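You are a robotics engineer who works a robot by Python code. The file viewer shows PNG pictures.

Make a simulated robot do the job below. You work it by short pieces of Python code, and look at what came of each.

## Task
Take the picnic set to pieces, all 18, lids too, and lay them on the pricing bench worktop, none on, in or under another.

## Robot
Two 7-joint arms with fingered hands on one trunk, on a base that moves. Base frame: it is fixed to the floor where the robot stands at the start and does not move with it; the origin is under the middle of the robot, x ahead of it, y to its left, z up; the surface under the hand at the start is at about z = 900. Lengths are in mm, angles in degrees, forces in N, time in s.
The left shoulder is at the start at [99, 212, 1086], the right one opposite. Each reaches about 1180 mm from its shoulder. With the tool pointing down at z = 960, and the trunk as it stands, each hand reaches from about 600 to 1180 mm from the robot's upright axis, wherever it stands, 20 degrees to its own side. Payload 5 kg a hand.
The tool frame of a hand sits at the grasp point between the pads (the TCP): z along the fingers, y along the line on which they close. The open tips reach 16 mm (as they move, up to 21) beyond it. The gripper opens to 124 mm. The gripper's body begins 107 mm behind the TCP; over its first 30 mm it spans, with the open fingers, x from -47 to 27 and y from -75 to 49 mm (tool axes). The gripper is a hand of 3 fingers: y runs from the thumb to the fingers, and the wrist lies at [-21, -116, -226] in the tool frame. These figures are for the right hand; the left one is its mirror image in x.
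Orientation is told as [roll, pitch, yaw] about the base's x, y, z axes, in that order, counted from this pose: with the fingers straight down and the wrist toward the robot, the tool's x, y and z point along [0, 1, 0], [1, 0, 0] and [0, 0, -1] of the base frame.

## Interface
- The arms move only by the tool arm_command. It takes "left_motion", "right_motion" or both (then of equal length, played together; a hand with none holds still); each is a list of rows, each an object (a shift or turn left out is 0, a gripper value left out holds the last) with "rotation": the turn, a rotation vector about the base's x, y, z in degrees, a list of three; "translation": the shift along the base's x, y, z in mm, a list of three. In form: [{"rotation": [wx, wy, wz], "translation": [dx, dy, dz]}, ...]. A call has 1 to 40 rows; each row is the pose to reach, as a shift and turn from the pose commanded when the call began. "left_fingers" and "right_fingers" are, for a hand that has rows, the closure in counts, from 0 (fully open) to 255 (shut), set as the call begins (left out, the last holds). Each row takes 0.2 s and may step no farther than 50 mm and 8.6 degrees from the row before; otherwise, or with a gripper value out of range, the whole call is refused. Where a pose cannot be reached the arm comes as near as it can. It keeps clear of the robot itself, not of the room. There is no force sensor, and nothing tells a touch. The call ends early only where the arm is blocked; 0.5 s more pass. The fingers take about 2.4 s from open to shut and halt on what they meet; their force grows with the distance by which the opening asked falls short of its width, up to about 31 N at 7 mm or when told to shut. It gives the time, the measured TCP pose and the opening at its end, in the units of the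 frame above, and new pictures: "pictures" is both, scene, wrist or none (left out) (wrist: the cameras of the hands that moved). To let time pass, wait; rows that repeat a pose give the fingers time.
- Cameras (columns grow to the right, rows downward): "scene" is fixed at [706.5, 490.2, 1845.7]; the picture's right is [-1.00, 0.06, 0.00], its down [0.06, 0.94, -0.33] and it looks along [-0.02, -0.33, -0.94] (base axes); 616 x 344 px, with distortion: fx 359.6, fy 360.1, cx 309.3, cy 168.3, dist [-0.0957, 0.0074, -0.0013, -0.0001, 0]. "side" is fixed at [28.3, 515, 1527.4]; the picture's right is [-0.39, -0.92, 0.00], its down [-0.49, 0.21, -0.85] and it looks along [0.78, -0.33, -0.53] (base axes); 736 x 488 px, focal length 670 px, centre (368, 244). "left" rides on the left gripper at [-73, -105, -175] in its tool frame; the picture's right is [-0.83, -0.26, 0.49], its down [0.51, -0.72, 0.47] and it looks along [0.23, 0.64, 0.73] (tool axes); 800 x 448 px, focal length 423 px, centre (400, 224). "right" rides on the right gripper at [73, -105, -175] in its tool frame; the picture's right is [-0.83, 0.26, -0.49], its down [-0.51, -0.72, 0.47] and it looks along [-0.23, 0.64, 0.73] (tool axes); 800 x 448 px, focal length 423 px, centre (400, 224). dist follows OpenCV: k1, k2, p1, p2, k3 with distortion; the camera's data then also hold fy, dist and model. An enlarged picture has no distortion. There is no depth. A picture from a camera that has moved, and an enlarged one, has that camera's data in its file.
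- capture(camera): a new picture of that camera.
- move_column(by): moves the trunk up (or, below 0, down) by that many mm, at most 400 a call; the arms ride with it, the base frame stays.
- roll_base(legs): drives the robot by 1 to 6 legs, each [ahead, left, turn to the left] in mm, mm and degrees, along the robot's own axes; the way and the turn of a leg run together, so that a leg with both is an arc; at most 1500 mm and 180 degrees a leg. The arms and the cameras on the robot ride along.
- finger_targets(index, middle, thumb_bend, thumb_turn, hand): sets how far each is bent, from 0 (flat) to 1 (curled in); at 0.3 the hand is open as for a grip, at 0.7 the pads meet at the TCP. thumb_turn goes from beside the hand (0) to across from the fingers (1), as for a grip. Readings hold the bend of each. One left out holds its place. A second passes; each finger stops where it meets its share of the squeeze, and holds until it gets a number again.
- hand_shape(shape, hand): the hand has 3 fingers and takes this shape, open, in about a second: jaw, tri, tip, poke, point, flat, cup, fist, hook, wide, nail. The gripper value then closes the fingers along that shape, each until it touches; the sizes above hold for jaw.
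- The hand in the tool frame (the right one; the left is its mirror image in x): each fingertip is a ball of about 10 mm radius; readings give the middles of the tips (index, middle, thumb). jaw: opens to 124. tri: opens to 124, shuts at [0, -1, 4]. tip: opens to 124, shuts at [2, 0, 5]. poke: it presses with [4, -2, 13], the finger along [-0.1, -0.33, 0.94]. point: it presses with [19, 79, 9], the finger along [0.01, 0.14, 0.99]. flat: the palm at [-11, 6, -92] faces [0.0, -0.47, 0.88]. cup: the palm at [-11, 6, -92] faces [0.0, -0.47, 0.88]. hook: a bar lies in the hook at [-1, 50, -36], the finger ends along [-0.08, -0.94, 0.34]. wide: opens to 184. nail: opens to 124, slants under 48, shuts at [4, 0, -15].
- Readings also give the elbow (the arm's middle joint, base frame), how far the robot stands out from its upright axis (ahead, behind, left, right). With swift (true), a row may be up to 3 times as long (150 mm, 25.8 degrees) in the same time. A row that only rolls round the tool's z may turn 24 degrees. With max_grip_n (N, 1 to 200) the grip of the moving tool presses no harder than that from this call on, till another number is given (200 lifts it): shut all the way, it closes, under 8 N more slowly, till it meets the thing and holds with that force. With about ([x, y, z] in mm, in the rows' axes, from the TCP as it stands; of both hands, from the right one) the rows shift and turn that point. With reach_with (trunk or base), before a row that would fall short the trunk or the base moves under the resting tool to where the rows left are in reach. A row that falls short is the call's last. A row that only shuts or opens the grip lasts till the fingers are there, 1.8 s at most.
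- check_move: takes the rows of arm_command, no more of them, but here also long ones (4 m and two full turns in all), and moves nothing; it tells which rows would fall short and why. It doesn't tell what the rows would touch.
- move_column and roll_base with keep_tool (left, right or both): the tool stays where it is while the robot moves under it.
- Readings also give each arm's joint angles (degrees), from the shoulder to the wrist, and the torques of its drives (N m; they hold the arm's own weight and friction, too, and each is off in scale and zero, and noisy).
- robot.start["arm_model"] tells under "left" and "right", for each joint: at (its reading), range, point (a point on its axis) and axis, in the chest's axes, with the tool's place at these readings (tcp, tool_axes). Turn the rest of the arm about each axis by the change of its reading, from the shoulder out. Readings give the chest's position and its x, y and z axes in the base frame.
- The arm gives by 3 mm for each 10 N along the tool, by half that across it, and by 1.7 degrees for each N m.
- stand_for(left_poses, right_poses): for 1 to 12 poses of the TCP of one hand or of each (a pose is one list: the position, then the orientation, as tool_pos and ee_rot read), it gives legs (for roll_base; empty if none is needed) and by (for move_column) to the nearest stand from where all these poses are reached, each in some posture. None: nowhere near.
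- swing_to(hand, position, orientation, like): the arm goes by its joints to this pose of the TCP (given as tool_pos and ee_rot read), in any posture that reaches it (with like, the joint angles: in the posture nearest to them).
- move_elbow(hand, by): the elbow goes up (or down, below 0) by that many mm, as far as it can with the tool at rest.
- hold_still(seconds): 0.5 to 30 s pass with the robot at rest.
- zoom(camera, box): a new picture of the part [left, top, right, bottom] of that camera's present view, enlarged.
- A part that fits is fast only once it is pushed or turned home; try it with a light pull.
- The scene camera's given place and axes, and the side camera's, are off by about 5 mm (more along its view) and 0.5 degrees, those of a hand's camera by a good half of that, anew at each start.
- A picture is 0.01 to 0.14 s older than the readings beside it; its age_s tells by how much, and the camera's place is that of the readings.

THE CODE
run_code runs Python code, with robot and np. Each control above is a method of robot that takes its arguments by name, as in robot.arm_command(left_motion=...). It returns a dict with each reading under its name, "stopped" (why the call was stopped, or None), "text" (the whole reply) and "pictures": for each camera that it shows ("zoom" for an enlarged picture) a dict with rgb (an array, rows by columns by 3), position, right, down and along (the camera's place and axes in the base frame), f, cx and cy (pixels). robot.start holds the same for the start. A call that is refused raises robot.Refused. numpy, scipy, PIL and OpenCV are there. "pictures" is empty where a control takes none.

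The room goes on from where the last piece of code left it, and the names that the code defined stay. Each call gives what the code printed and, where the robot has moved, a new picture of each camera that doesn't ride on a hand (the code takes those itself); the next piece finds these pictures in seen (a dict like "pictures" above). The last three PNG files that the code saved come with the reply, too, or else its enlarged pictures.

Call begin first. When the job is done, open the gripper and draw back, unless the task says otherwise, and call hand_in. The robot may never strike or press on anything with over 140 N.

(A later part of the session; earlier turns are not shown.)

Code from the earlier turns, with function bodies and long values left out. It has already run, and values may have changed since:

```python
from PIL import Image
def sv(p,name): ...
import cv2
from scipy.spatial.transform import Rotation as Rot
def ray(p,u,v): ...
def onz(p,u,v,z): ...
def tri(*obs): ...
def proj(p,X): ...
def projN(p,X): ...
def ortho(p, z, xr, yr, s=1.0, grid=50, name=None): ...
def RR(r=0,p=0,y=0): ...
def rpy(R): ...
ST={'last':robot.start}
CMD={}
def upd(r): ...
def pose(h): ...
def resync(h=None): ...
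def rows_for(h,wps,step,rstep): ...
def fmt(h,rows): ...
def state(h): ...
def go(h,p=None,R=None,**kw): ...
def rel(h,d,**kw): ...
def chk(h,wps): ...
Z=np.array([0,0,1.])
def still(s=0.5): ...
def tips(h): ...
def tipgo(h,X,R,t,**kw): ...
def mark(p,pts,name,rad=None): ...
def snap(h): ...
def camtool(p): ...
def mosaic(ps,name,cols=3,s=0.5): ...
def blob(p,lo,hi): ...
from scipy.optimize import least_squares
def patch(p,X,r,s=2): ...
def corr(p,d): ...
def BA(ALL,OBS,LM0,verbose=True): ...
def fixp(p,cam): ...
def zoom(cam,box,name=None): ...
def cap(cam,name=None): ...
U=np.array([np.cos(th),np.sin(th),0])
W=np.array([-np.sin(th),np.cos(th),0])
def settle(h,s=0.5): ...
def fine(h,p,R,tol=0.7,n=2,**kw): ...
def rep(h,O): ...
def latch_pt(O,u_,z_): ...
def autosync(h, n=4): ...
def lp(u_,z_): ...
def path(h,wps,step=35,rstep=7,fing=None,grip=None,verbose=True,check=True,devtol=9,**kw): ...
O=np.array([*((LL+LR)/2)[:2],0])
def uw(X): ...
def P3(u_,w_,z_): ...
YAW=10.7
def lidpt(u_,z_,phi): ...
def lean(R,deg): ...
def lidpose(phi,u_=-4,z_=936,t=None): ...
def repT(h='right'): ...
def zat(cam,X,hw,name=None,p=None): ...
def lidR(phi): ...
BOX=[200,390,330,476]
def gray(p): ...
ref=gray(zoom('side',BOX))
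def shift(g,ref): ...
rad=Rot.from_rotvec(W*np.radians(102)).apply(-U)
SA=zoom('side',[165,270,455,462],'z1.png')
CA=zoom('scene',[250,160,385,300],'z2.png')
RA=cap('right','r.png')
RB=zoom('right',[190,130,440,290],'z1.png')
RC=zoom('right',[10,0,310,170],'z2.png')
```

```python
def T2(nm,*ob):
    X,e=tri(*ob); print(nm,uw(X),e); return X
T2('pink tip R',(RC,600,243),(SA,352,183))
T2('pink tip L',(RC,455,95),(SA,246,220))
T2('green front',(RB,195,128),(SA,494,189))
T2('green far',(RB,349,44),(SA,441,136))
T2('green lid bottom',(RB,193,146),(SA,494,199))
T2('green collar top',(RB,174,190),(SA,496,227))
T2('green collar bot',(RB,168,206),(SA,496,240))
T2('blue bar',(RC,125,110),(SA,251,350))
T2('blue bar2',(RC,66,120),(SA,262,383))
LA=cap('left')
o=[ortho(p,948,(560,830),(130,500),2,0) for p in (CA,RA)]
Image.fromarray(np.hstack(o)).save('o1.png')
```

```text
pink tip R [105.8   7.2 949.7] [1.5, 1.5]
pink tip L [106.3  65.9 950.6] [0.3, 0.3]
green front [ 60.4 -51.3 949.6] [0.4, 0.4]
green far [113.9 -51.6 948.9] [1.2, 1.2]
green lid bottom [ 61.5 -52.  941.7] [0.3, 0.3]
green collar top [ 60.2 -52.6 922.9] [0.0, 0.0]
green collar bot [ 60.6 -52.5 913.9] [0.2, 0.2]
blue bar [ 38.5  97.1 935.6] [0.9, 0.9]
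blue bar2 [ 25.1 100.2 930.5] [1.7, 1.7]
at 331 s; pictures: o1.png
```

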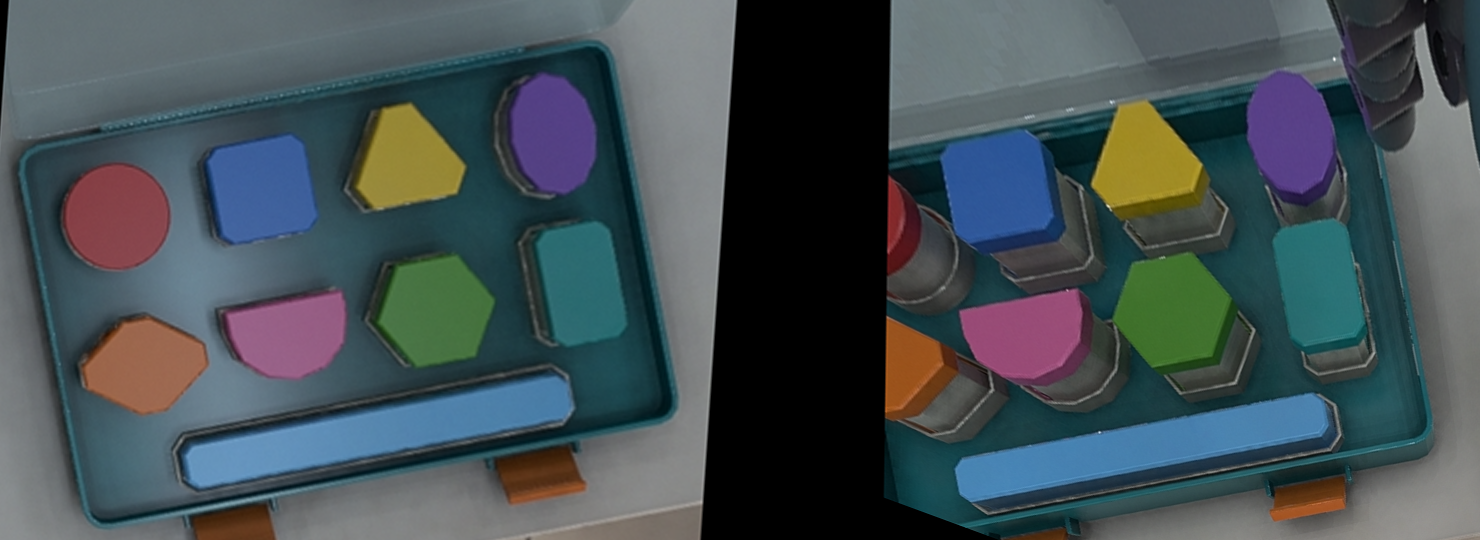

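```python
def orthoC(p,z,ur,wr,s=3.0,grid=10,name=None):
    H=int((ur[1]-ur[0])*s);Wd=int((wr[1]-wr[0])*s)
    us=ur[1]-np.arange(H)/s; ws=wr[1]-np.arange(Wd)/s
    X=O+us[:,None,None]*U+ws[None,:,None]*W+Z*z
    u,v=projN(p,X)
    im=np.ascontiguousarray(cv2.remap(np.asarray(p['rgb']).astype(np.uint8),u.astype(np.float32),v.astype(np.float32),cv2.INTER_CUBIC))
    if grid:
        ov=im.copy()
        for x in range(int(np.ceil(ur[0]/grid))*grid,int(ur[1])+1,grid):
            r=int(round((ur[1]-x)*s)); cv2.line(ov,(0,r),(Wd,r),(255,255,255),1)
            for k in (im,ov): cv2.putText(k,str(x),(0,r-2),0,0.38,(255,255,0),1)
        for y in range(int(np.ceil(wr[0]/grid))*grid,int(wr[1])+1,grid):
            c=int(round((wr[1]-y)*s)); cv2.line(ov,(c,0),(c,H),(255,255,255),1)
            for k in (im,ov): cv2.putText(k,str(y),(c+2,10),0,0.38,(255,255,0),1)
        im=cv2.addWeighted(im,0.78,ov,0.22,0)
    if name: Image.fromarray(im).save(name)
    return im
go('right',(690,200,1080),RR(0,22,35),verbose=False); still(1)
RE=cap('right'); 
orthoC(CA,949.5,(0,220),(-170,170),3.5,20,'o1.png'); orthoC(RE,949.5,(0,220),(-170,170),3.5,20,'o2.png');
```

```text
at 337 s; pictures: scene, side, o1.png, o2.png
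```

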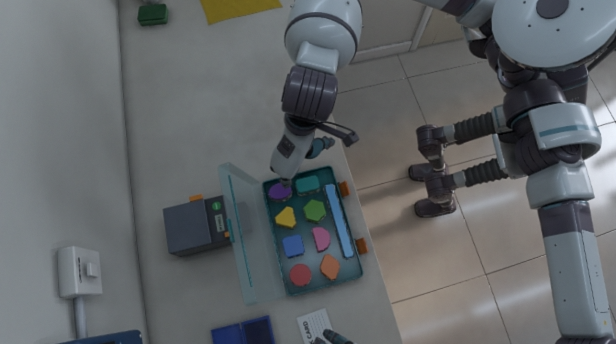

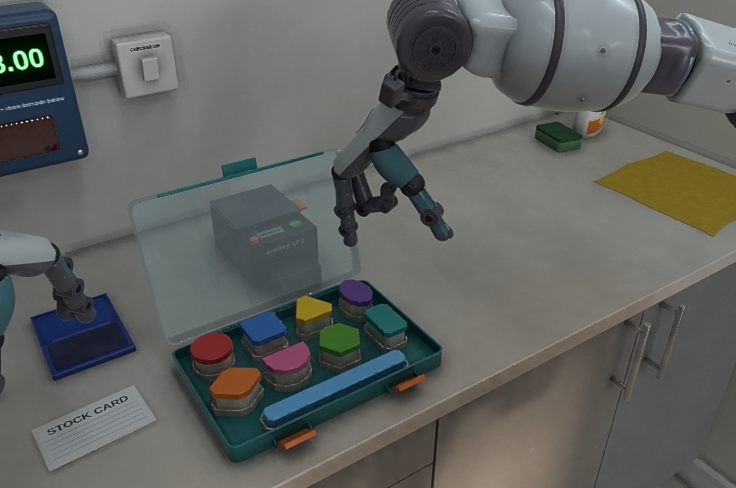

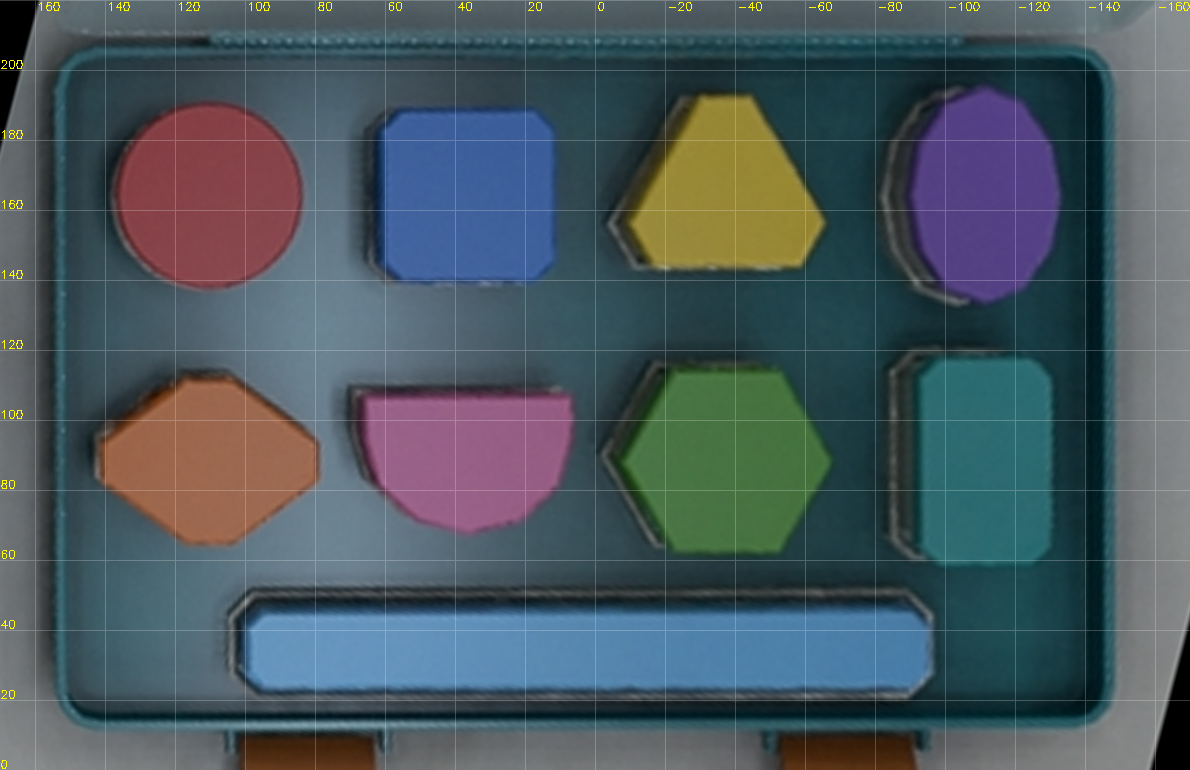

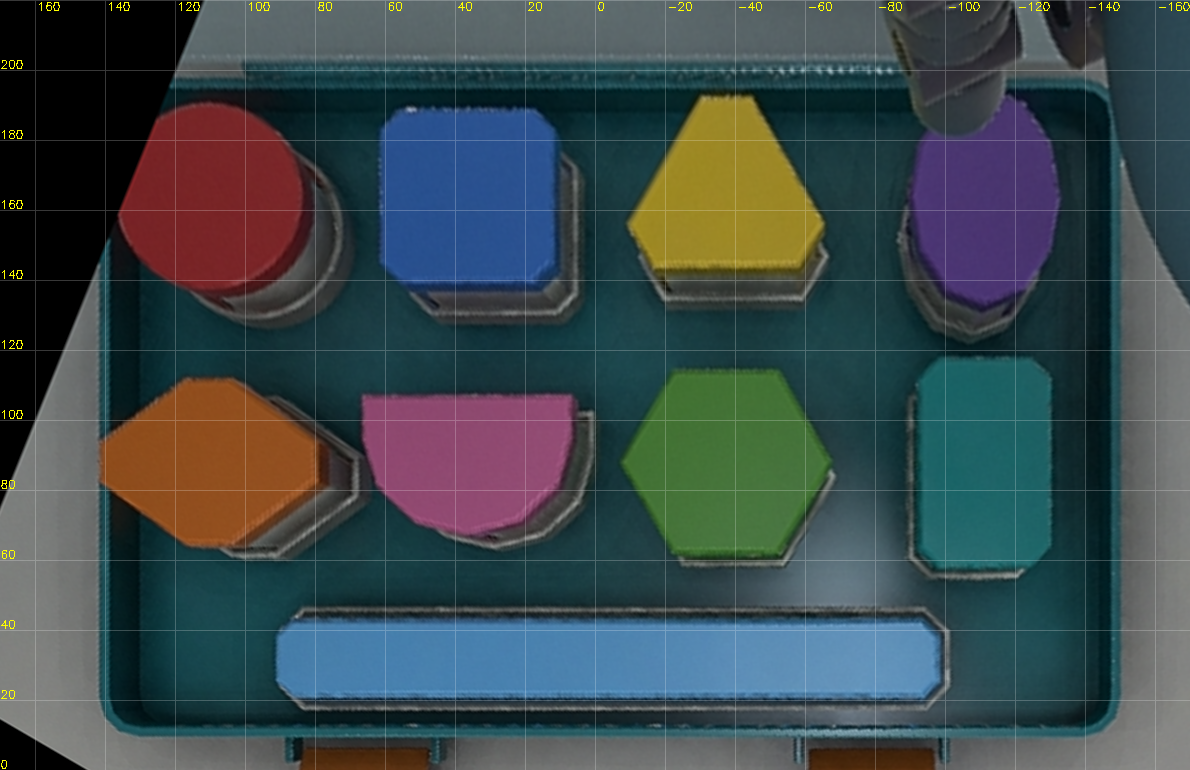

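```python
go('right',P3(88,-37.5,1060),RR(0,0,YAW),verbose=False)
for sh in ('tri','jaw'):
    upd(robot.hand_shape(shape=sh,hand='right'))
    for f in (120,140,160,180):
        rel('right',[0,0,0],fing=f,verbose=False); r=still(1); print(sh,f,r['right_width'],r['right_fingertips'])
autosync('right',6)
```

```text
tri 120 65.5 [[12.3, 41.9, 5.0], [-13.0, 42.7, 4.5], [0.3, -44.0, 3.8]]
tri 140 55.5 [[12.2, 37.6, 5.3], [-13.3, 37.2, 4.4], [-0.4, -38.7, 4.4]]
tri 160 45.8 [[12.4, 32.5, 4.8], [-12.1, 33.0, 5.6], [0.1, -33.9, 4.4]]
tri 180 38.2 [[12.1, 28.1, 5.5], [-11.5, 27.8, 5.2], [0.0, -28.9, 3.1]]
jaw 120 65.2 [[7.5, 42.1, 5.3], [-16.3, 41.8, 4.7], [-0.1, -43.6, 3.7]]
jaw 140 53.9 [[9.1, 36.8, 4.7], [-15.7, 37.5, 5.4], [-0.7, -39.1, 2.9]]
jaw 160 46.2 [[8.0, 33.4, 5.0], [-14.4, 32.7, 4.4], [0.0, -32.4, 3.3]]
jaw 180 37.2 [[7.1, 26.8, 5.1], [-15.5, 27.9, 5.5], [0.0, -29.7, 3.8]]
autosync right [-0.9 -0.5 -0.6] [ 0.04 -0.2   0.1 ] sd [0.7 0.4 0.8]
at 372 s; pictures: scene, side
```

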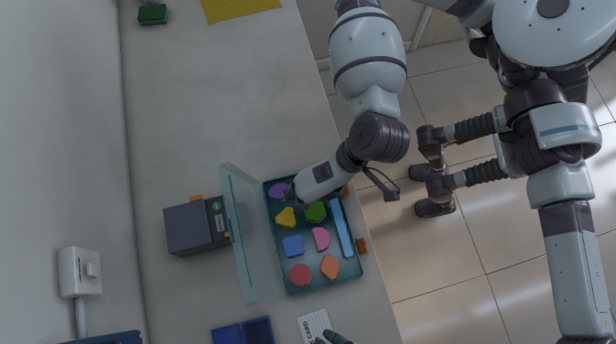

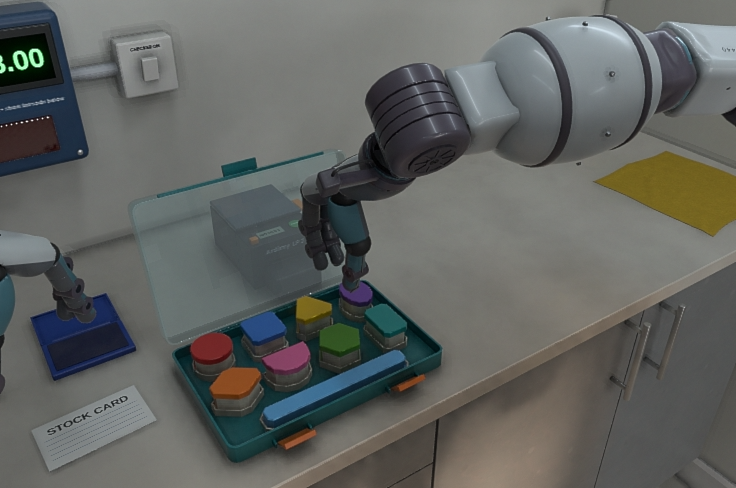

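```python
def cnt(w): return int(round(255*(1-w/123.5)))
upd(robot.hand_shape(shape='tri',hand='right'))
RV=RR(0,0,YAW)
go('right',P3(88.8,-37.5,1000),RV,fing=cnt(60),verbose=False); still(1)
go('right',P3(88.8,-37.5,968),RV,step=10,verbose=False); still()
def repA(h='right'):
    T=tips(h); print('idx',uw(T[0]),'mid',uw(T[1]),'thumb',uw(T[2]),'w',ST['last'][h+'_width'],'dev',(pose(h)[0]-CMD[h][0]).round(1))
repA()
go('right',P3(88.8,-37.5,950.5),RV,step=4,verbose=False); still(); repA()
zat('side',P3(88,-37,950),60,'z1.png'); zat('right',P3(88,-37,945),140,'z2.png');
```

```text
idx [129.8 -25.4 964. ] mid [129.3 -49.7 963. ] thumb [ 48.3 -37.8 964.5] w 60.9 dev [0.2 0.5 0.5]
idx [129.  -25.3 946.8] mid [128.6 -49.4 946.2] thumb [ 47.5 -37.8 946.7] w 60.2 dev [-0.6  0.4  0.5]
at 383 s; pictures: scene, side, z1.png, z2.png
```

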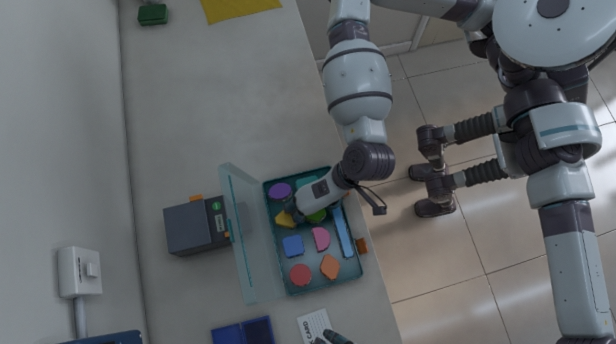

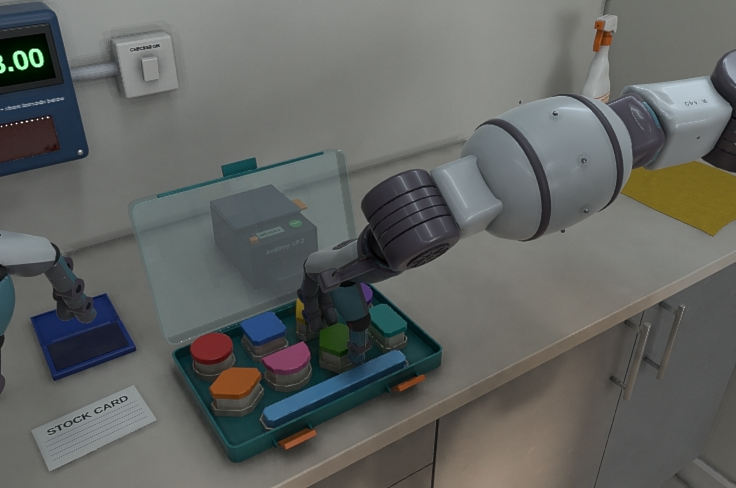

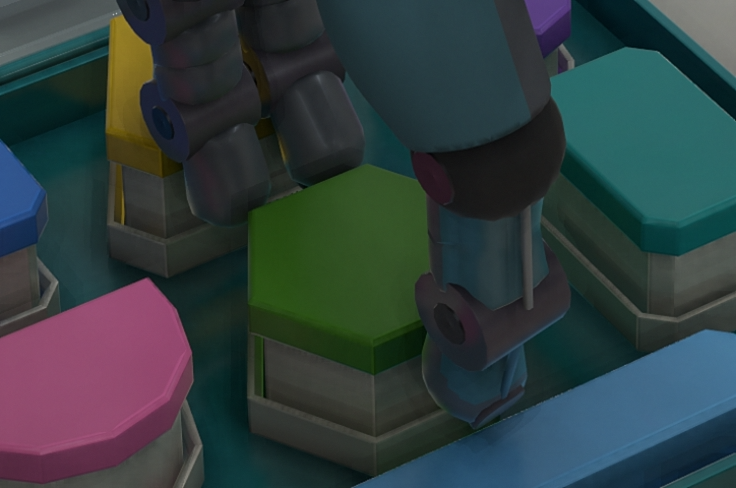

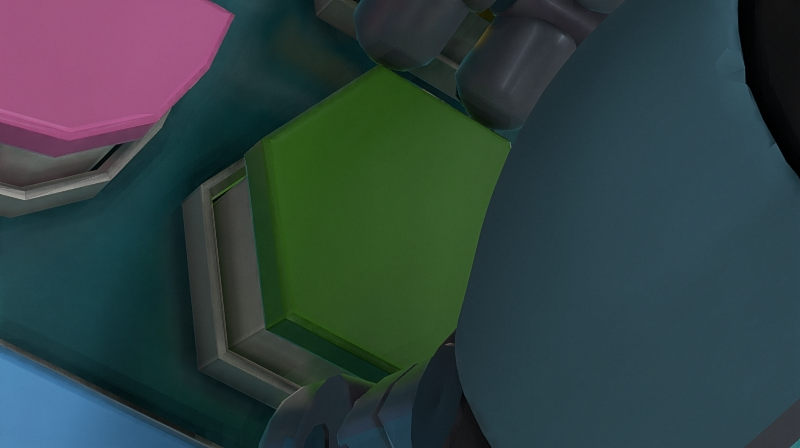

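```python
rel('right',[0,0,0],fing=255,grip=12,verbose=False); still(1); repA()
zat('side',P3(88,-37,950),60,'z1.png')
rel('right',Z*6,step=2,verbose=False); still(); repA()
zat('side',P3(88,-37,950),60,'z2.png'); zat('right',P3(88,-37,945),140,'z3.png');
```

```text
idx [122.5 -25.1 946.9] mid [123.2 -48.9 946.8] thumb [ 54.7 -36.8 948.1] w 46.9 dev [0.9 0.7 1.2]
idx [122.4 -26.  951.9] mid [123.2 -49.8 951.7] thumb [ 54.6 -37.9 953. ] w 46.4 dev [ 1.  -0.3  0.1]
at 392 s; pictures: scene, side, z1.png, z2.png, z3.png
```

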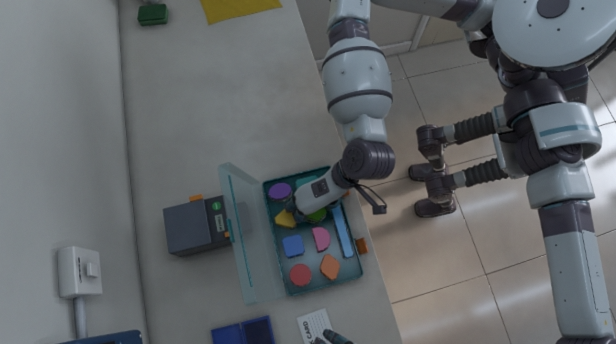

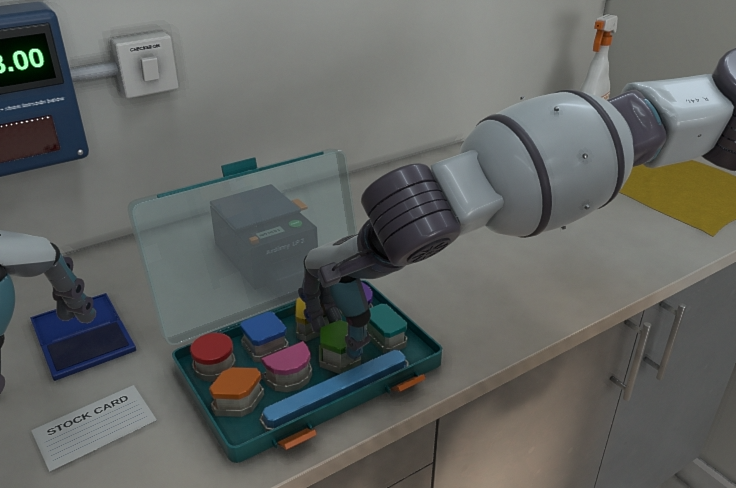

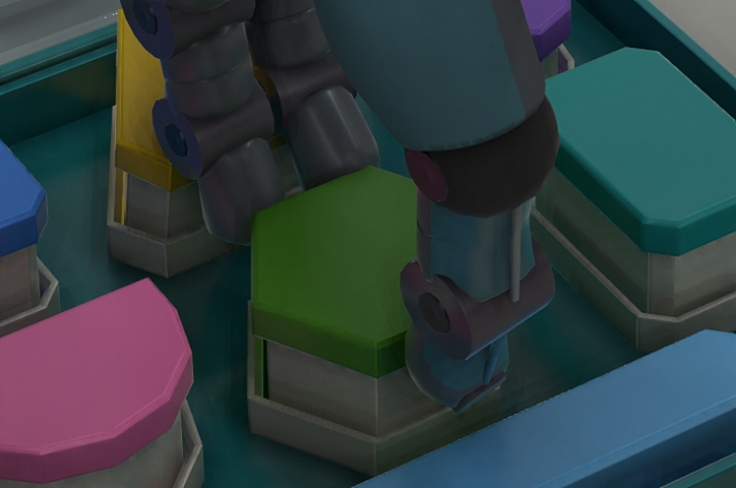

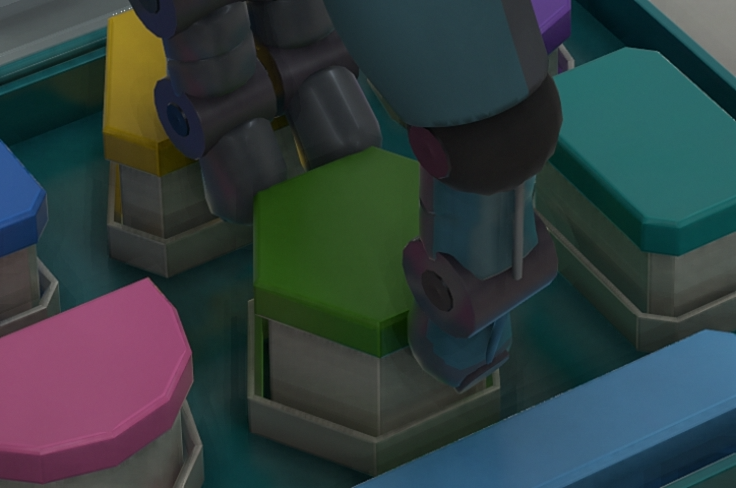

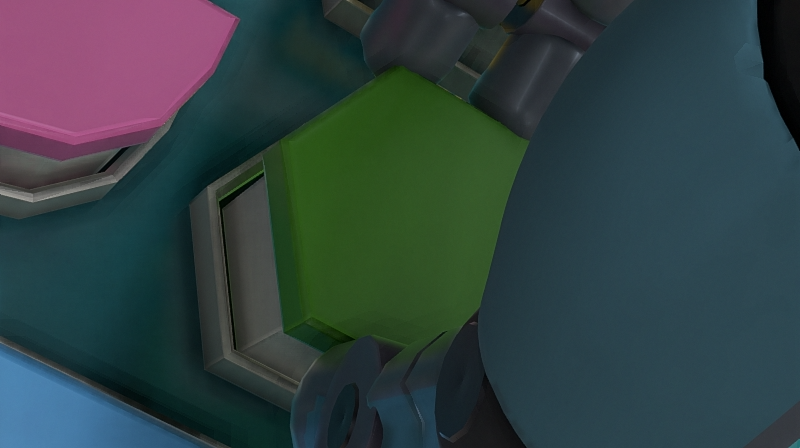

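```python
rel('right',Z*12,step=3,verbose=False); still(); repA()
zat('side',P3(88,-37,950),60,'z2.png'); zat('right',P3(88,-37,955),140,'z3.png');
```

```text
idx [120.8 -24.3 961.5] mid [122.  -50.2 962.1] thumb [ 52.9 -37.3 963.5] w 45.6 dev [ 0.2  0.7 -1.3]
at 398 s; pictures: scene, side, z2.png, z3.png
```

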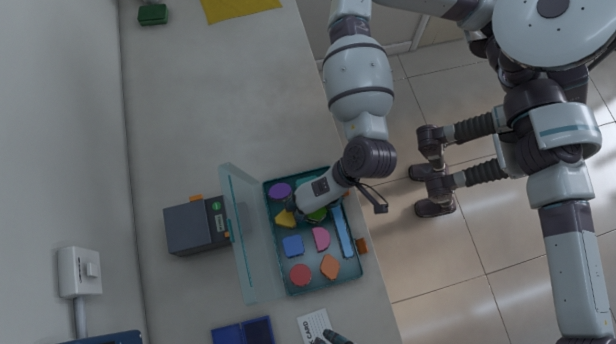

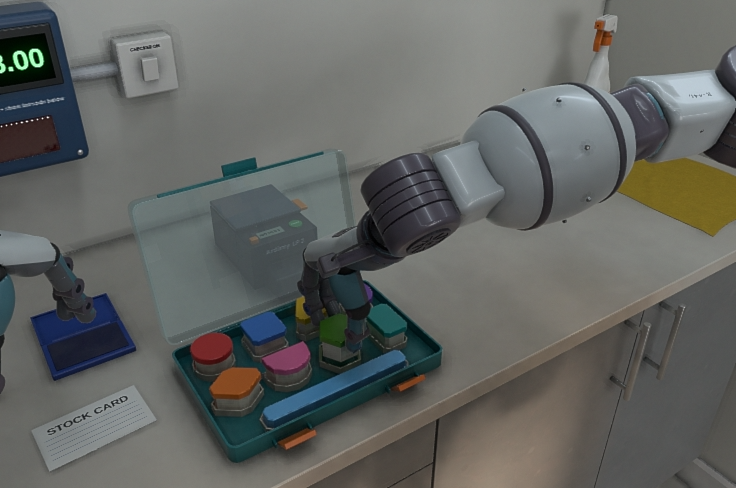

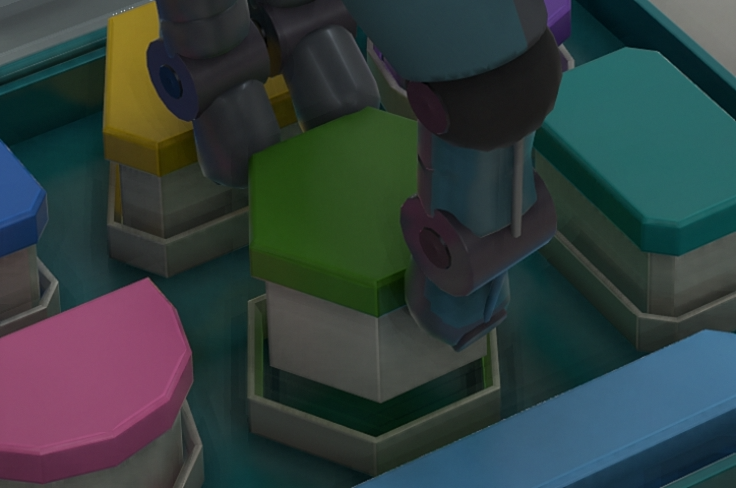

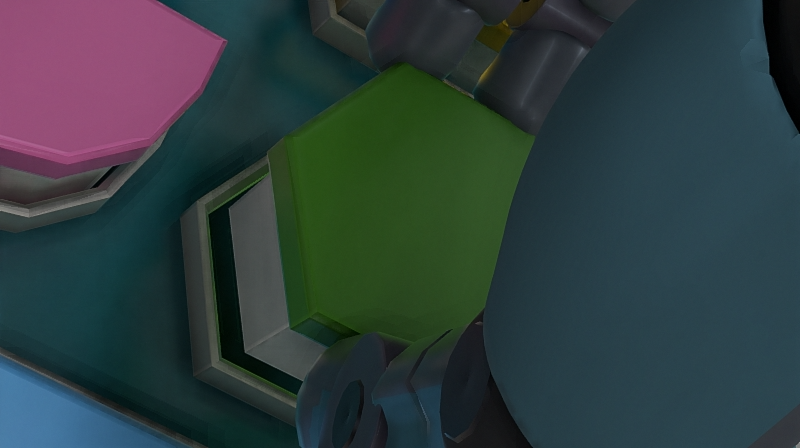

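```python
rel('right',Z*50,step=8,verbose=False)
go('right',P3(170,-400,1020),RV,step=25,verbose=False)
go('right',P3(170,-400,960),RV,step=10,verbose=False); still(); repA()
zat('side',P3(170,-400,940),50,'z1.png'); zat('side',P3(88,-37,930),60,'z2.png')
for (u_,w_) in ((70,-330),(70,-260),(120,-330)):
  for psi in (25,40,55,70,100.7):
    RLh=RR(-88,0,psi)
    t=chk('left',[((600,450,1130),RR(-30,0,0)),(P3(u_-20,w_+150,1100),RR(-70,0,psi*0.7)),(P3(u_,w_,1060),RLh),(P3(u_,w_,962),RLh)])
    print(u_,w_,psi,t.split('\n')[0][:260])
```

```text
idx [ 200.6 -387.2  954.7] mid [ 201.  -411.   956.4] thumb [ 132.7 -400.1  956.7] w 47.2 dev [-1.5  0.3 -0.1]
70 -330 25 every row is in reach
70 -330 40 every row is in reach
70 -330 55 left hand would fall short: row 2, 3, 4 (row 2: joint 4 at its end (1 is at the shoulder); short by 29.0 mm and 5.0 degrees; another posture of the arm reaches the last pose; with reach_with the robot looks for a place from which the rows are in reach)
70 -330 70 left hand would fall short: row 2, 3, 4 (row 2: joint 4 at its end (1 is at the shoulder); short by 76.0 mm and 15.0 degrees; another posture of the arm reaches the last pose; with reach_with the robot looks for a place from which the rows are in reach)
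70 -330 100.7 left hand would fall short: row 2, 3, 4 (row 2: joint 4 at its end (1 is at the shoulder); short by 132.0 mm and 33.0 degrees; another posture of the arm reaches the last pose; with reach_with the robot looks for a place from which the rows are in reach)
70 -260 25 every row is in reach
70 -260 40 every row is in reach
70 -260 55 left hand would fall short: row 2, 3, 4 (row 2: joint 4 at its end (1 is at the shoulder); short by 17.0 mm and 4.0 degrees; another posture of the arm reaches the last pose; with reach_with the robot looks for a place from which the rows are in reach)
70 -260 70 left hand would fall short: row 2, 3, 4 (row 2: joint 4 at its end (1 is at the shoulder); short by 52.0 mm and 13.0 degrees; another posture of the arm reaches the last pose; with reach_with the robot looks for a place from which the rows are in reach)
70 -260 100.7 left hand would fall short: row 2, 3, 4 (row 2: joint 4 at its end (1 is at the shoulder); short by 96.0 mm and 30.0 degrees; another posture of the arm reaches the last pose; with reach_with the robot looks for a place from which the rows are in reach)
120 -330 25 every row is in reach
120 -330 40 every row is in reach
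120 -330 55 every row is in reach
120 -330 70 every row is in reach
120 -330 100.7 every row is in reach
at 413 s; pictures: scene, side, z1.png, z2.png
```

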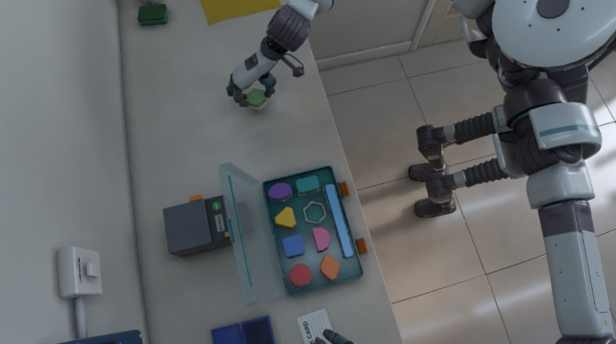

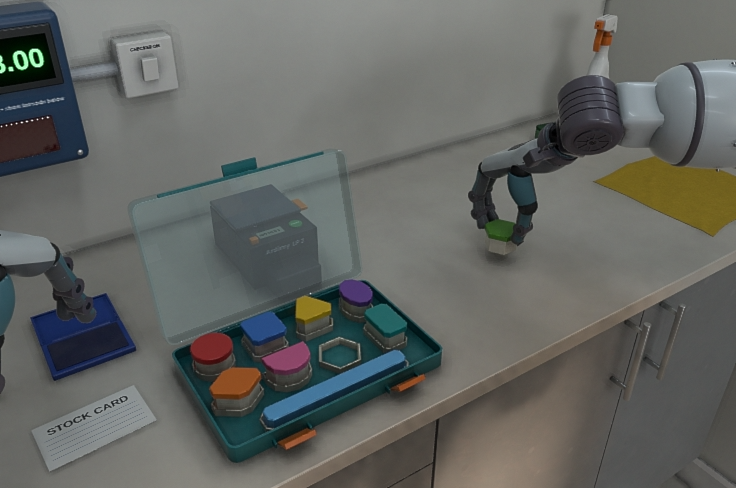

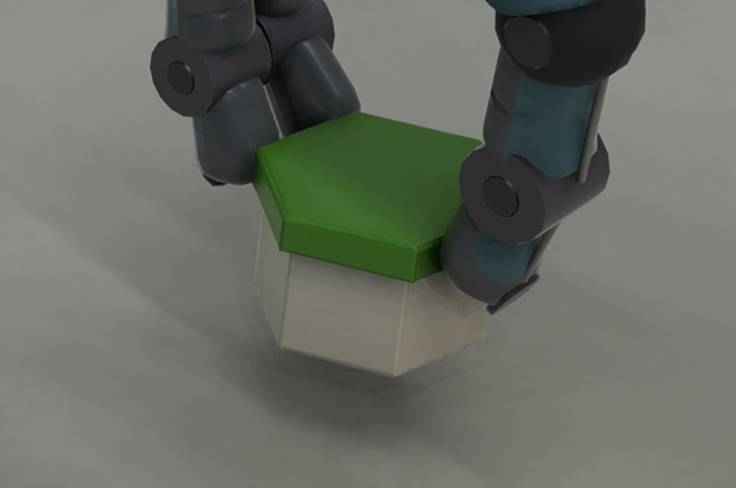

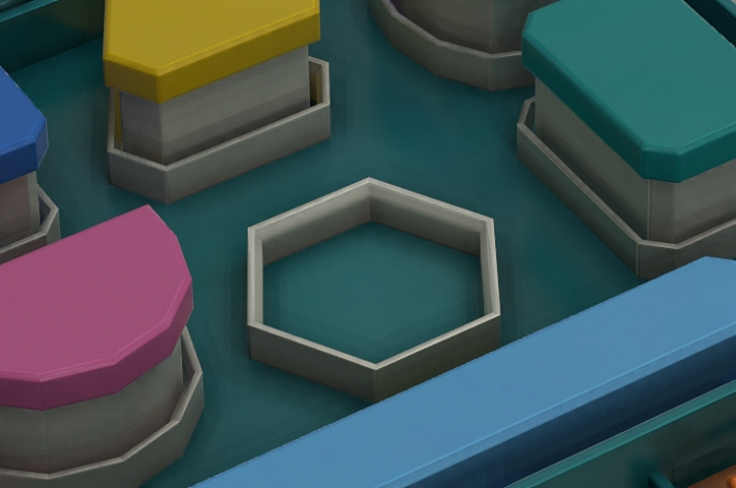

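```python
go('right',P3(200,-480,960),RV,step=15,verbose=False)
upd(robot.hand_shape(shape='tip',hand='left'))
PSI=60.7; RLh=RR(-86,0,PSI); STA=P3(80,-320,945)
wpl=[((680,480,1130),RR(-20,0,0)),((680,300,1120),RR(-55,0,15)),(P3(90,-230,1100),RR(-80,0,40)),(P3(80,-320,1040),RLh)]
print(chk('left',wpl+[(STA,RLh)]))
for y in (0.7,-29.3,60.7): print(y,chk('right',[(P3(150,-400,1000),RR(0,0,y)),(STA+Z*25,RR(0,0,y))])[:200])
```

```text
every row is in reach
left fingertips at the last pose, as now bent (base frame): [[757.0, 64.0, 945.0], [668.0, 28.0, 935.0], [686.0, -61.0, 944.0]]
0.7 every row is in reach
right fingertips at the last pose, as now bent (base frame): [[751.0, 16.0, 965.0], [751.0, -8.0, 966.0], [683.0, 2.0, 966.0]]
-29.3 every row is in reach
right fingertips at the last pose, as now bent (base frame): [[753.0, -1.0, 965.0], [741.0, -22.0, 966.0], [687.0, 21.0, 966.0]]
60.7 every row is in reach
right fingertips at the last pose, as now bent (base frame): [[724.0, 38.0, 965.0], [745.0, 26.0, 966.0], [702.0, -28.0, 966.0]]
at 419 s; pictures: scene, side
```

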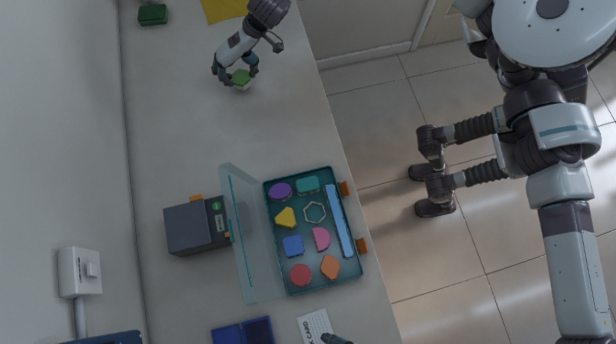

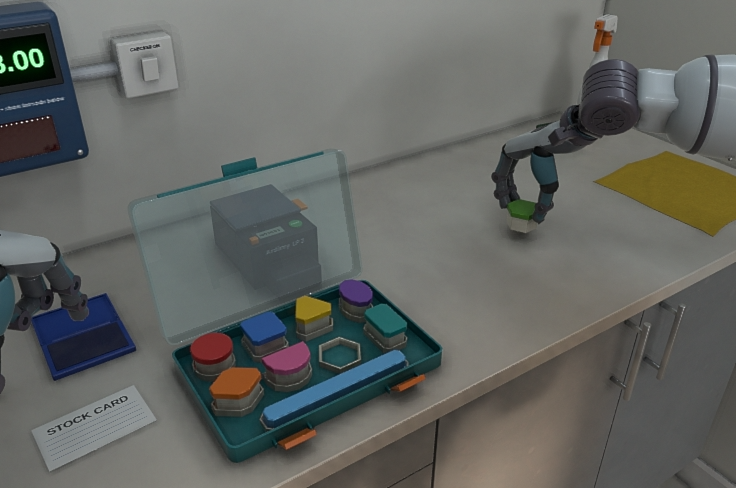

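```python
for q in wpl:
    path('left',[q],step=25,rstep=5,verbose=False); print(ST['last']['left_elbow'],ST['last']['left_joint angles'])
```

```text
[190.6, 680.9, 1117.0] [137.8, 82.5, -72.0, 101.2, 100.3, -77.2, 28.0]
[161.9, 688.7, 1098.9] [127.4, 86.5, -71.7, 122.5, 94.1, -44.1, 74.5]
[359.1, 610.7, 1046.6] [113.3, 60.5, -71.7, 140.2, 14.2, -68.5, 160.4]
STOPPED stopped in row 5 (left hand): the arm was blocked; the commanded pose is now the measured one err 32.7 6.0
left t=430.2 pos=[719.2, 32.4, 1055.0] rot=[-84.0, -0.4, 55.1] w=111.2 J=[97.5, 38.8, -66.2, 137.9, -8.7, -95.9, 157.1]
Traceback (most recent call last):
  File "code52", line 2, in <module>
    path('left',[q],step=25,rstep=5,verbose=False); print(ST['last']['left_elbow'],ST['last']['left_joint angles'])
    ~~~~^^^^^^^^^^^^^^^^^^^^^^^^^^^^^^^^^^^^^^^^^^
  File "code26", line 15, in path
    print('STOPPED',r['stopped'],'err',round(e,1),round(er,1)); print(state(h)); resync(h); raise RuntimeError('stopped')
                                                                                            ^^^^^^^^^^^^^^^^^^^^^^^^^^^^^
RuntimeError: stopped
at 430 s; pictures: scene, side
```

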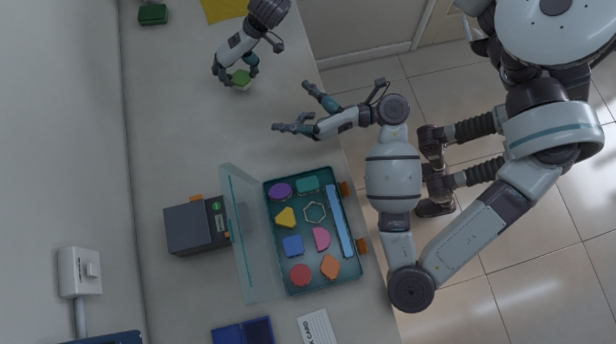

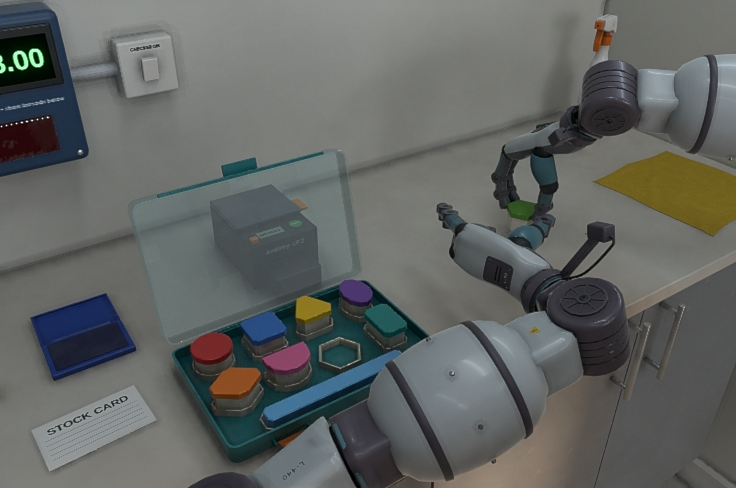

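```python
print(ST['last']['text'])
print(uw(ST['last']['left_elbow']))
zoom('scene',[300,200,500,344],'z1.png');
```

```text
t: 430.2
left_tool_pos: [719.2, 32.4, 1055.0]
left_ee_rot: [-84.0, -0.4, 55.1]
left_width: 111.2
left_shape: tip
left_bend: [0.31, 0.93, 0.33, 0.97]
left_fingertips: [[-0.3, 71.7, 2.5], [13.1, -4.7, -56.7], [0.1, -72.6, 1.8]]
left_joint angles: [97.5, 38.8, -66.2, 137.9, -8.7, -95.9, 157.1]
left_joint torques: [27.37, 2.03, 13.36, 1.35, -2.44, 0.4, 0.17]
left_elbow: [452.1, 489.1, 917.3]
right_tool_pos: [866.7, -130.3, 959.3]
right_ee_rot: [-0.1, 0.2, 10.9]
right_width: 46.5
right_shape: tri
right_bend: [0.55, 0.56, 0.55, 1.0]
right_fingertips: [[12.1, 32.0, 5.0], [-12.1, 31.9, 4.3], [-0.5, -36.8, 3.3]]
right_joint angles: [141.0, 42.0, -99.7, 96.3, 74.2, -63.3, 49.2]
right_joint torques: [41.49, 1.79, 15.8, -8.53, -0.86, 0.53, 0.39]
right_elbow: [465.3, -506.0, 1187.7]
left joints allow a turn about the tool's z of: [200.0, -60.0]
trunk travel left (down, up): [-280.0, 283.0]
robot x, y, heading: [-0.1, 0.4, 0.1]
stands out: [949.0, 297.0, 574.0, 592.0]
chest position: [80.3, -0.0, 1103.0]
chest axes: [[0.8103, 0.0014, -0.5861], [-0.0014, 1.0, 0.0004], [0.5861, 0.0005, 0.8103]]
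stopped in row 5 (left hand): the arm was blocked; the commanded pose is now the measured one
[-92.2 206.8 917.3]
at 432 s; pictures: z1.png
```

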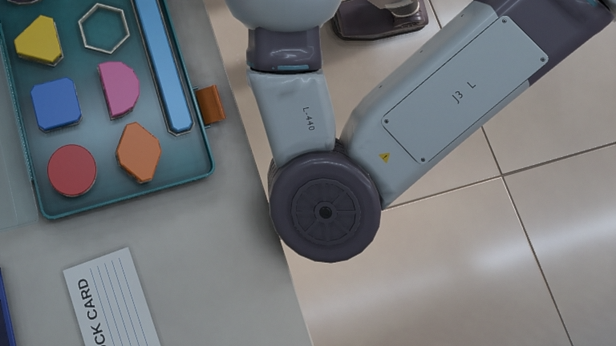

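```python
path('left',[wpl[2]],step=15,rstep=3,verbose=True); print(uw(ST['last']['left_elbow']))
AM=robot.start['arm_model']
def chest():
    r=ST['last']; return np.array(r['chest position'],float),np.array(r['chest axes'],float).T
def FK(h,q,ch=None):
    m=AM[h]; cp,cR=ch or chest(); R=np.eye(3); t=np.zeros(3); pts=[]; axs=[]
    for i in range(7):
        p=np.array(m['point'][i]); a=np.array(m['axis'][i]); a=a/np.linalg.norm(a)
        pts.append(R@p+t); axs.append(R@a)
        Ri=Rot.from_rotvec(a*np.radians(q[i]-m['at'][i])).as_matrix()
        t=t+R@(p-Ri@p); R=R@Ri
    P=cp+cR@(R@np.array(m['tcp'])+t); Rt=cR@R@np.array(m['tool_axes']).T
    return P,Rt,np.array([cp+cR@p for p in pts]),np.array([cR@a for a in axs])
for h in ('left','right'):
    P,Rt,pts,_=FK(h,ST['last'][h+'_joint angles']); print(P.round(),pose(h)[0],rpy(Rt).round(1),pts[3].round(),ST['last'][h+'_elbow'])
```

```text
left t=436.3 pos=[711.7, 92.3, 1100.0] rot=[-79.7, -0.1, 39.9] w=111.2 J=[92.8, 54.0, -48.2, 140.2, 15.8, -71.7, 146.0]
[-157.8  315.   946.9]
[ 712.   93. 1099.] [ 711.7   92.3 1100. ] [-79.7  -0.   39.8] [364. 584. 945.] [367.5, 583.2, 946.9]
[ 867. -130.  960.] [ 865.5 -130.   959.7] [-0.1  0.2 10.8] [ 466. -505. 1184.] [465.3, -506.0, 1187.7]
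at 436 s; pictures: scene, side
```

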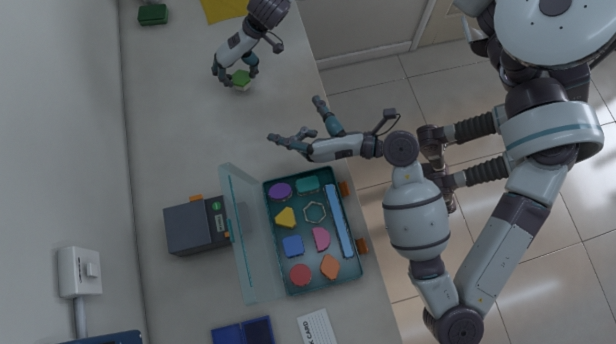

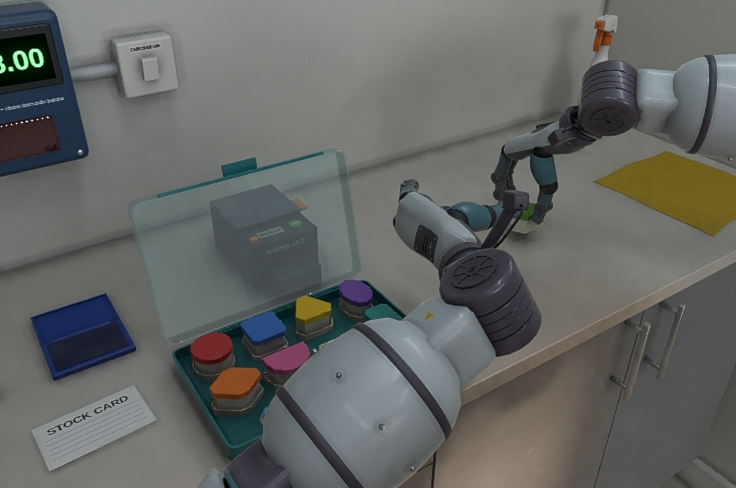

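```python
def IKel(h,P,R,ez,q0,ch):
    lo,hi=np.array(AM[h]['range']).T
    def f(q):
        p,Rt,pts,_=FK(h,q,ch); return np.concatenate([p-P,Rot.from_matrix(Rt@R.T).as_rotvec()*300,[(pts[3][2]-ez)*0.3]])
    s=least_squares(f,np.clip(q0,lo+1,hi-1),bounds=(lo,hi),max_nfev=60)
    return s.x,np.linalg.norm(s.fun[:6]),abs(s.fun[6])/0.3
def boxd(X,lo,hi):
    x=uw(X); d=np.maximum(np.maximum(np.array(lo)-x,x-np.array(hi)),0); return np.linalg.norm(d)
BENCH=((-42,-2000,0),(600,520,902)); CASE=((-25,-155,900),(210,155,952))
def clear(h,q,ch=None):
    P,Rt,pts,ax=FK(h,q,ch); out={}
    S={'elb':[(pts[3]+ax[3]*k,58) for k in (-45,0,45)],'fore':[(pts[5]+(pts[4]-pts[5])*k,r_) for k,r_ in ((0.35,55),(0.55,80),(0.75,80),(1,55))],'wr':[(pts[5]+ax[5]*k,48) for k in (-45,0,45)]}
    for k,v in S.items(): out[k]=int(min(min(boxd(X,*BENCH),boxd(X,*CASE))-r_ for X,r_ in v))
    return out
print('edge',uw(onz(cap('scene'),385,290,902)),uw(onz(cap('scene'),322,80,902)))
print('at bump',clear('left',[97.5,38.8,-66.2,137.9,-8.7,-95.9,157.1]))
ch0=chest()
def chmoved(turn,du,dw,dz=0):
    Rz=Rot.from_euler('z',turn,degrees=True).as_matrix(); return Rz@ch0[0]+U*du+W*dw+Z*dz,Rz@ch0[1]
qL=np.array(ST['last']['left_joint angles'])
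for turn,du,dw in ((10.7,0,0),(10.7,-60,0),(20,-30,0)):
  ch=chmoved(turn,du,dw)
  for (u_,w_,psi) in ((60,-320,40.7),(60,-300,60.7),(60,-260,70.7)):
    print(turn,du,dw,u_,w_,psi); q=qL.copy()
    for ez in (1100,1000,900,800):
        q,e,ee=IKel('left',P3(u_,w_,945),RR(-86,0,psi),ez,q,ch)
        if e<3 and ee<10: print('    ',ez,q.round(),clear('left',q,ch))
```

```text
edge [-36.4 201.9 902. ] [ -43.8 -441.7  902. ]
at bump {'elb': -3, 'fore': 6, 'wr': 114}
10.7 0 0 60 -320 40.7
     900 [ 98.  34. -84. 130. -18. -71. 169.] {'elb': 47, 'fore': 17, 'wr': 68}
     800 [ 82.  30. -67. 130. -18. -66. 153.] {'elb': 89, 'fore': 41, 'wr': 69}
10.7 0 0 60 -300 60.7
     900 [ 101.   25.  -89.  130.  -22. -100.  171.] {'elb': 15, 'fore': 17, 'wr': 100}
     800 [ 85.  23. -74. 130. -29. -93. 157.] {'elb': 55, 'fore': 46, 'wr': 101}
10.7 0 0 60 -260 70.7
     900 [ 101.   24.  -89.  130.  -23. -111.  171.] {'elb': 14, 'fore': 19, 'wr': 105}
     800 [  85.   22.  -75.  130.  -33. -104.  157.] {'elb': 53, 'fore': 49, 'wr': 104}
10.7 -60 0 60 -320 40.7
     900 [ 98.  33. -81. 123. -16. -64. 168.] {'elb': 103, 'fore': 43, 'wr': 68}
     800 [ 82.  29. -63. 123. -15. -60. 151.] {'elb': 144, 'fore': 61, 'wr': 69}
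10.7 -60 0 60 -300 60.7
     900 [100.  26. -85. 123. -20. -92. 171.] {'elb': 73, 'fore': 48, 'wr': 100}
     800 [ 85.  22. -69. 123. -27. -86. 156.] {'elb': 116, 'fore': 73, 'wr': 101}
10.7 -60 0 60 -260 70.7
     900 [ 100.   25.  -85.  123.  -21. -103.  171.] {'elb': 72, 'fore': 50, 'wr': 105}
     800 [ 85.  22. -70. 123. -31. -96. 157.] {'elb': 114, 'fore': 77, 'wr': 104}
20 -30 0 60 -320 40.7
     900 [101.  23. -86. 121. -16. -64. 168.] {'elb': 101, 'fore': 42, 'wr': 68}
     800 [ 85.  20. -70. 121. -15. -60. 151.] {'elb': 142, 'fore': 60, 'wr': 69}
20 -30 0 60 -300 60.7
     900 [102.  16. -89. 121. -20. -92. 171.] {'elb': 74, 'fore': 48, 'wr': 100}
     800 [ 87.  14. -76. 121. -27. -86. 156.] {'elb': 116, 'fore': 73, 'wr': 101}
20 -30 0 60 -260 70.7
     900 [ 102.   15.  -90.  122.  -21. -103.  171.] {'elb': 72, 'fore': 50, 'wr': 105}
     800 [ 87.  13. -76. 122. -31. -96. 157.] {'elb': 114, 'fore': 77, 'wr': 104}
at 439 s; pictures: none, as the robot has not moved
```

```python
go('right',P3(200,-480,1010),RV,step=15,verbose=False)
r=upd(robot.roll_base(legs=[[-60,-6,0],[0,0,10.7]])); print(r['text']); still(1); resync()
print(uw(pose('right')[0]),uw(pose('left')[0]),clear('left',ST['last']['left_joint angles']))
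```

```text
dev [-2.   3.5 -0.4] 0.4
t: 446.1
left_tool_pos: [621.6, 217.2, 1099.3]
left_ee_rot: [-79.8, -0.1, 50.6]
left_width: 111.2
left_shape: tip
left_bend: [0.31, 0.93, 0.33, 0.97]
left_fingertips: [[-0.3, 71.7, 2.5], [13.1, -4.7, -56.7], [0.1, -72.6, 1.8]]
left_joint angles: [92.6, 54.0, -48.3, 140.2, 15.5, -71.6, 146.1]
left_joint torques: [23.58, 7.74, 13.71, 0.79, -2.06, 0.9, 0.22]
left_elbow: [187.8, 634.9, 947.3]
right_tool_pos: [816.0, 27.8, 1009.3]
right_ee_rot: [-0.2, 0.3, 21.5]
right_width: 45.7
right_shape: tri
right_bend: [0.55, 0.55, 0.55, 1.0]
right_fingertips: [[12.1, 32.0, 5.0], [-12.8, 31.9, 5.2], [-0.5, -36.8, 3.3]]
right_joint angles: [143.6, 41.4, -97.8, 94.7, 77.5, -66.3, 46.8]
right_joint torques: [41.2, 1.12, 16.79, -7.53, -0.55, 0.57, 0.28]
right_elbow: [488.8, -409.9, 1204.1]
trunk travel left (down, up): [-281.0, 282.0]
robot x, y, heading: [-57.8, -5.9, 10.8]
stands out: [949.0, 296.0, 674.0, 587.0]
chest position: [19.7, 11.1, 1103.1]
chest axes: [[0.7965, 0.1503, -0.5857], [-0.1858, 0.9826, -0.0004], [0.5755, 0.1092, 0.8105]]
[ 179.1 -313.5 1009. ] [  23.9  -91.8 1099.8] {'elb': 222, 'fore': 157, 'wr': 184}
at 448 s; pictures: scene, side
```

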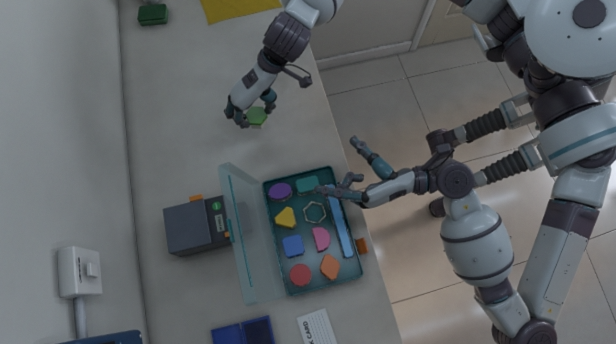

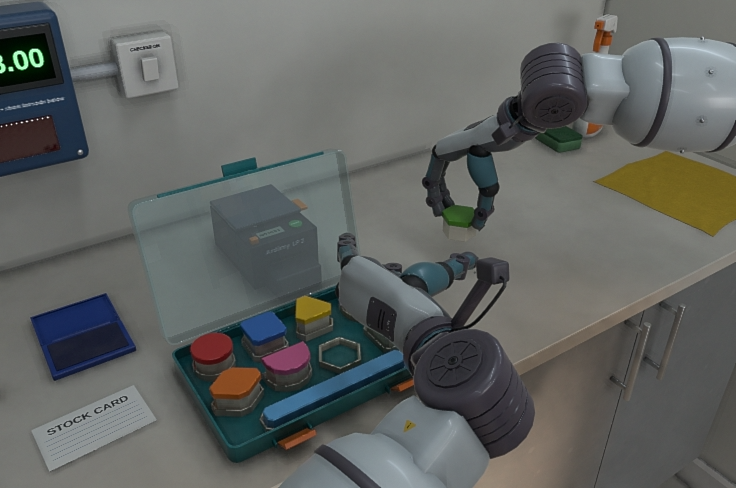

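```python
go('right',P3(190,-450,1010),RV,step=20,verbose=False)
go('right',P3(190,-450,960),RV,step=10,verbose=False)
PSI=60.7; RLh=RR(-86,0,PSI); STA=P3(65,-300,945)
for P,R in [(P3(50,-170,1090),RR(-82,0,54)),(P3(65,-240,1070),RR(-84,0,57)),(P3(65,-300,1050),RLh),(P3(65,-300,1010),RLh),(P3(65,-300,975),RLh),(STA,RLh)]:
    go('left',P,R,step=15,rstep=3,verbose=False); q=ST['last']['left_joint angles']; c=clear('left',q); print(q,uw(ST['last']['left_elbow']),c)
    if min(c.values())<35: break
still(); autosync('left',6); autosync('right',6)
l=cap('left','l.png'); repA('left')
```

```text
[93.3, 39.3, -53.9, 135.4, 3.5, -81.2, 146.8] [-249.4  309.5  907.8] {'elb': 151, 'fore': 104, 'wr': 157}
[93.3, 28.6, -59.8, 129.9, -7.7, -86.5, 148.6] [-211.8  229.2  880.9] {'elb': 102, 'fore': 72, 'wr': 133}
[90.4, 18.8, -62.5, 124.7, -18.5, -90.5, 148.4] [-201.2  152.4  841.1] {'elb': 84, 'fore': 57, 'wr': 129}
[87.1, 19.7, -64.4, 123.6, -22.3, -87.8, 150.7] [-219.4  155.1  820.1] {'elb': 99, 'fore': 62, 'wr': 107}
[83.4, 20.1, -64.9, 122.5, -25.7, -85.1, 151.7] [-239.8  160.1  795.2] {'elb': 116, 'fore': 68, 'wr': 96}
[78.7, 19.7, -63.4, 121.3, -29.2, -81.7, 151.1] [-263.9  157.1  770.8] {'elb': 138, 'fore': 78, 'wr': 93}
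autosync left [ 1.4 -0.2  0.3] [ 0.15  0.26 -0.2 ] sd [0.7 1.  0.8]
autosync right [ 1.1 -1.   0.3] [-0.1  -0.02 -0.  ] sd [0.7 0.3 0.6]
idx [ 113.3 -247.3  946.7] mid [  18.1 -266.9  937.8] thumb [  19.6 -357.1  946.4] w 111.2 dev [-1.2 -0.2  1.3]
at 474 s; pictures: scene, side, l.png
```

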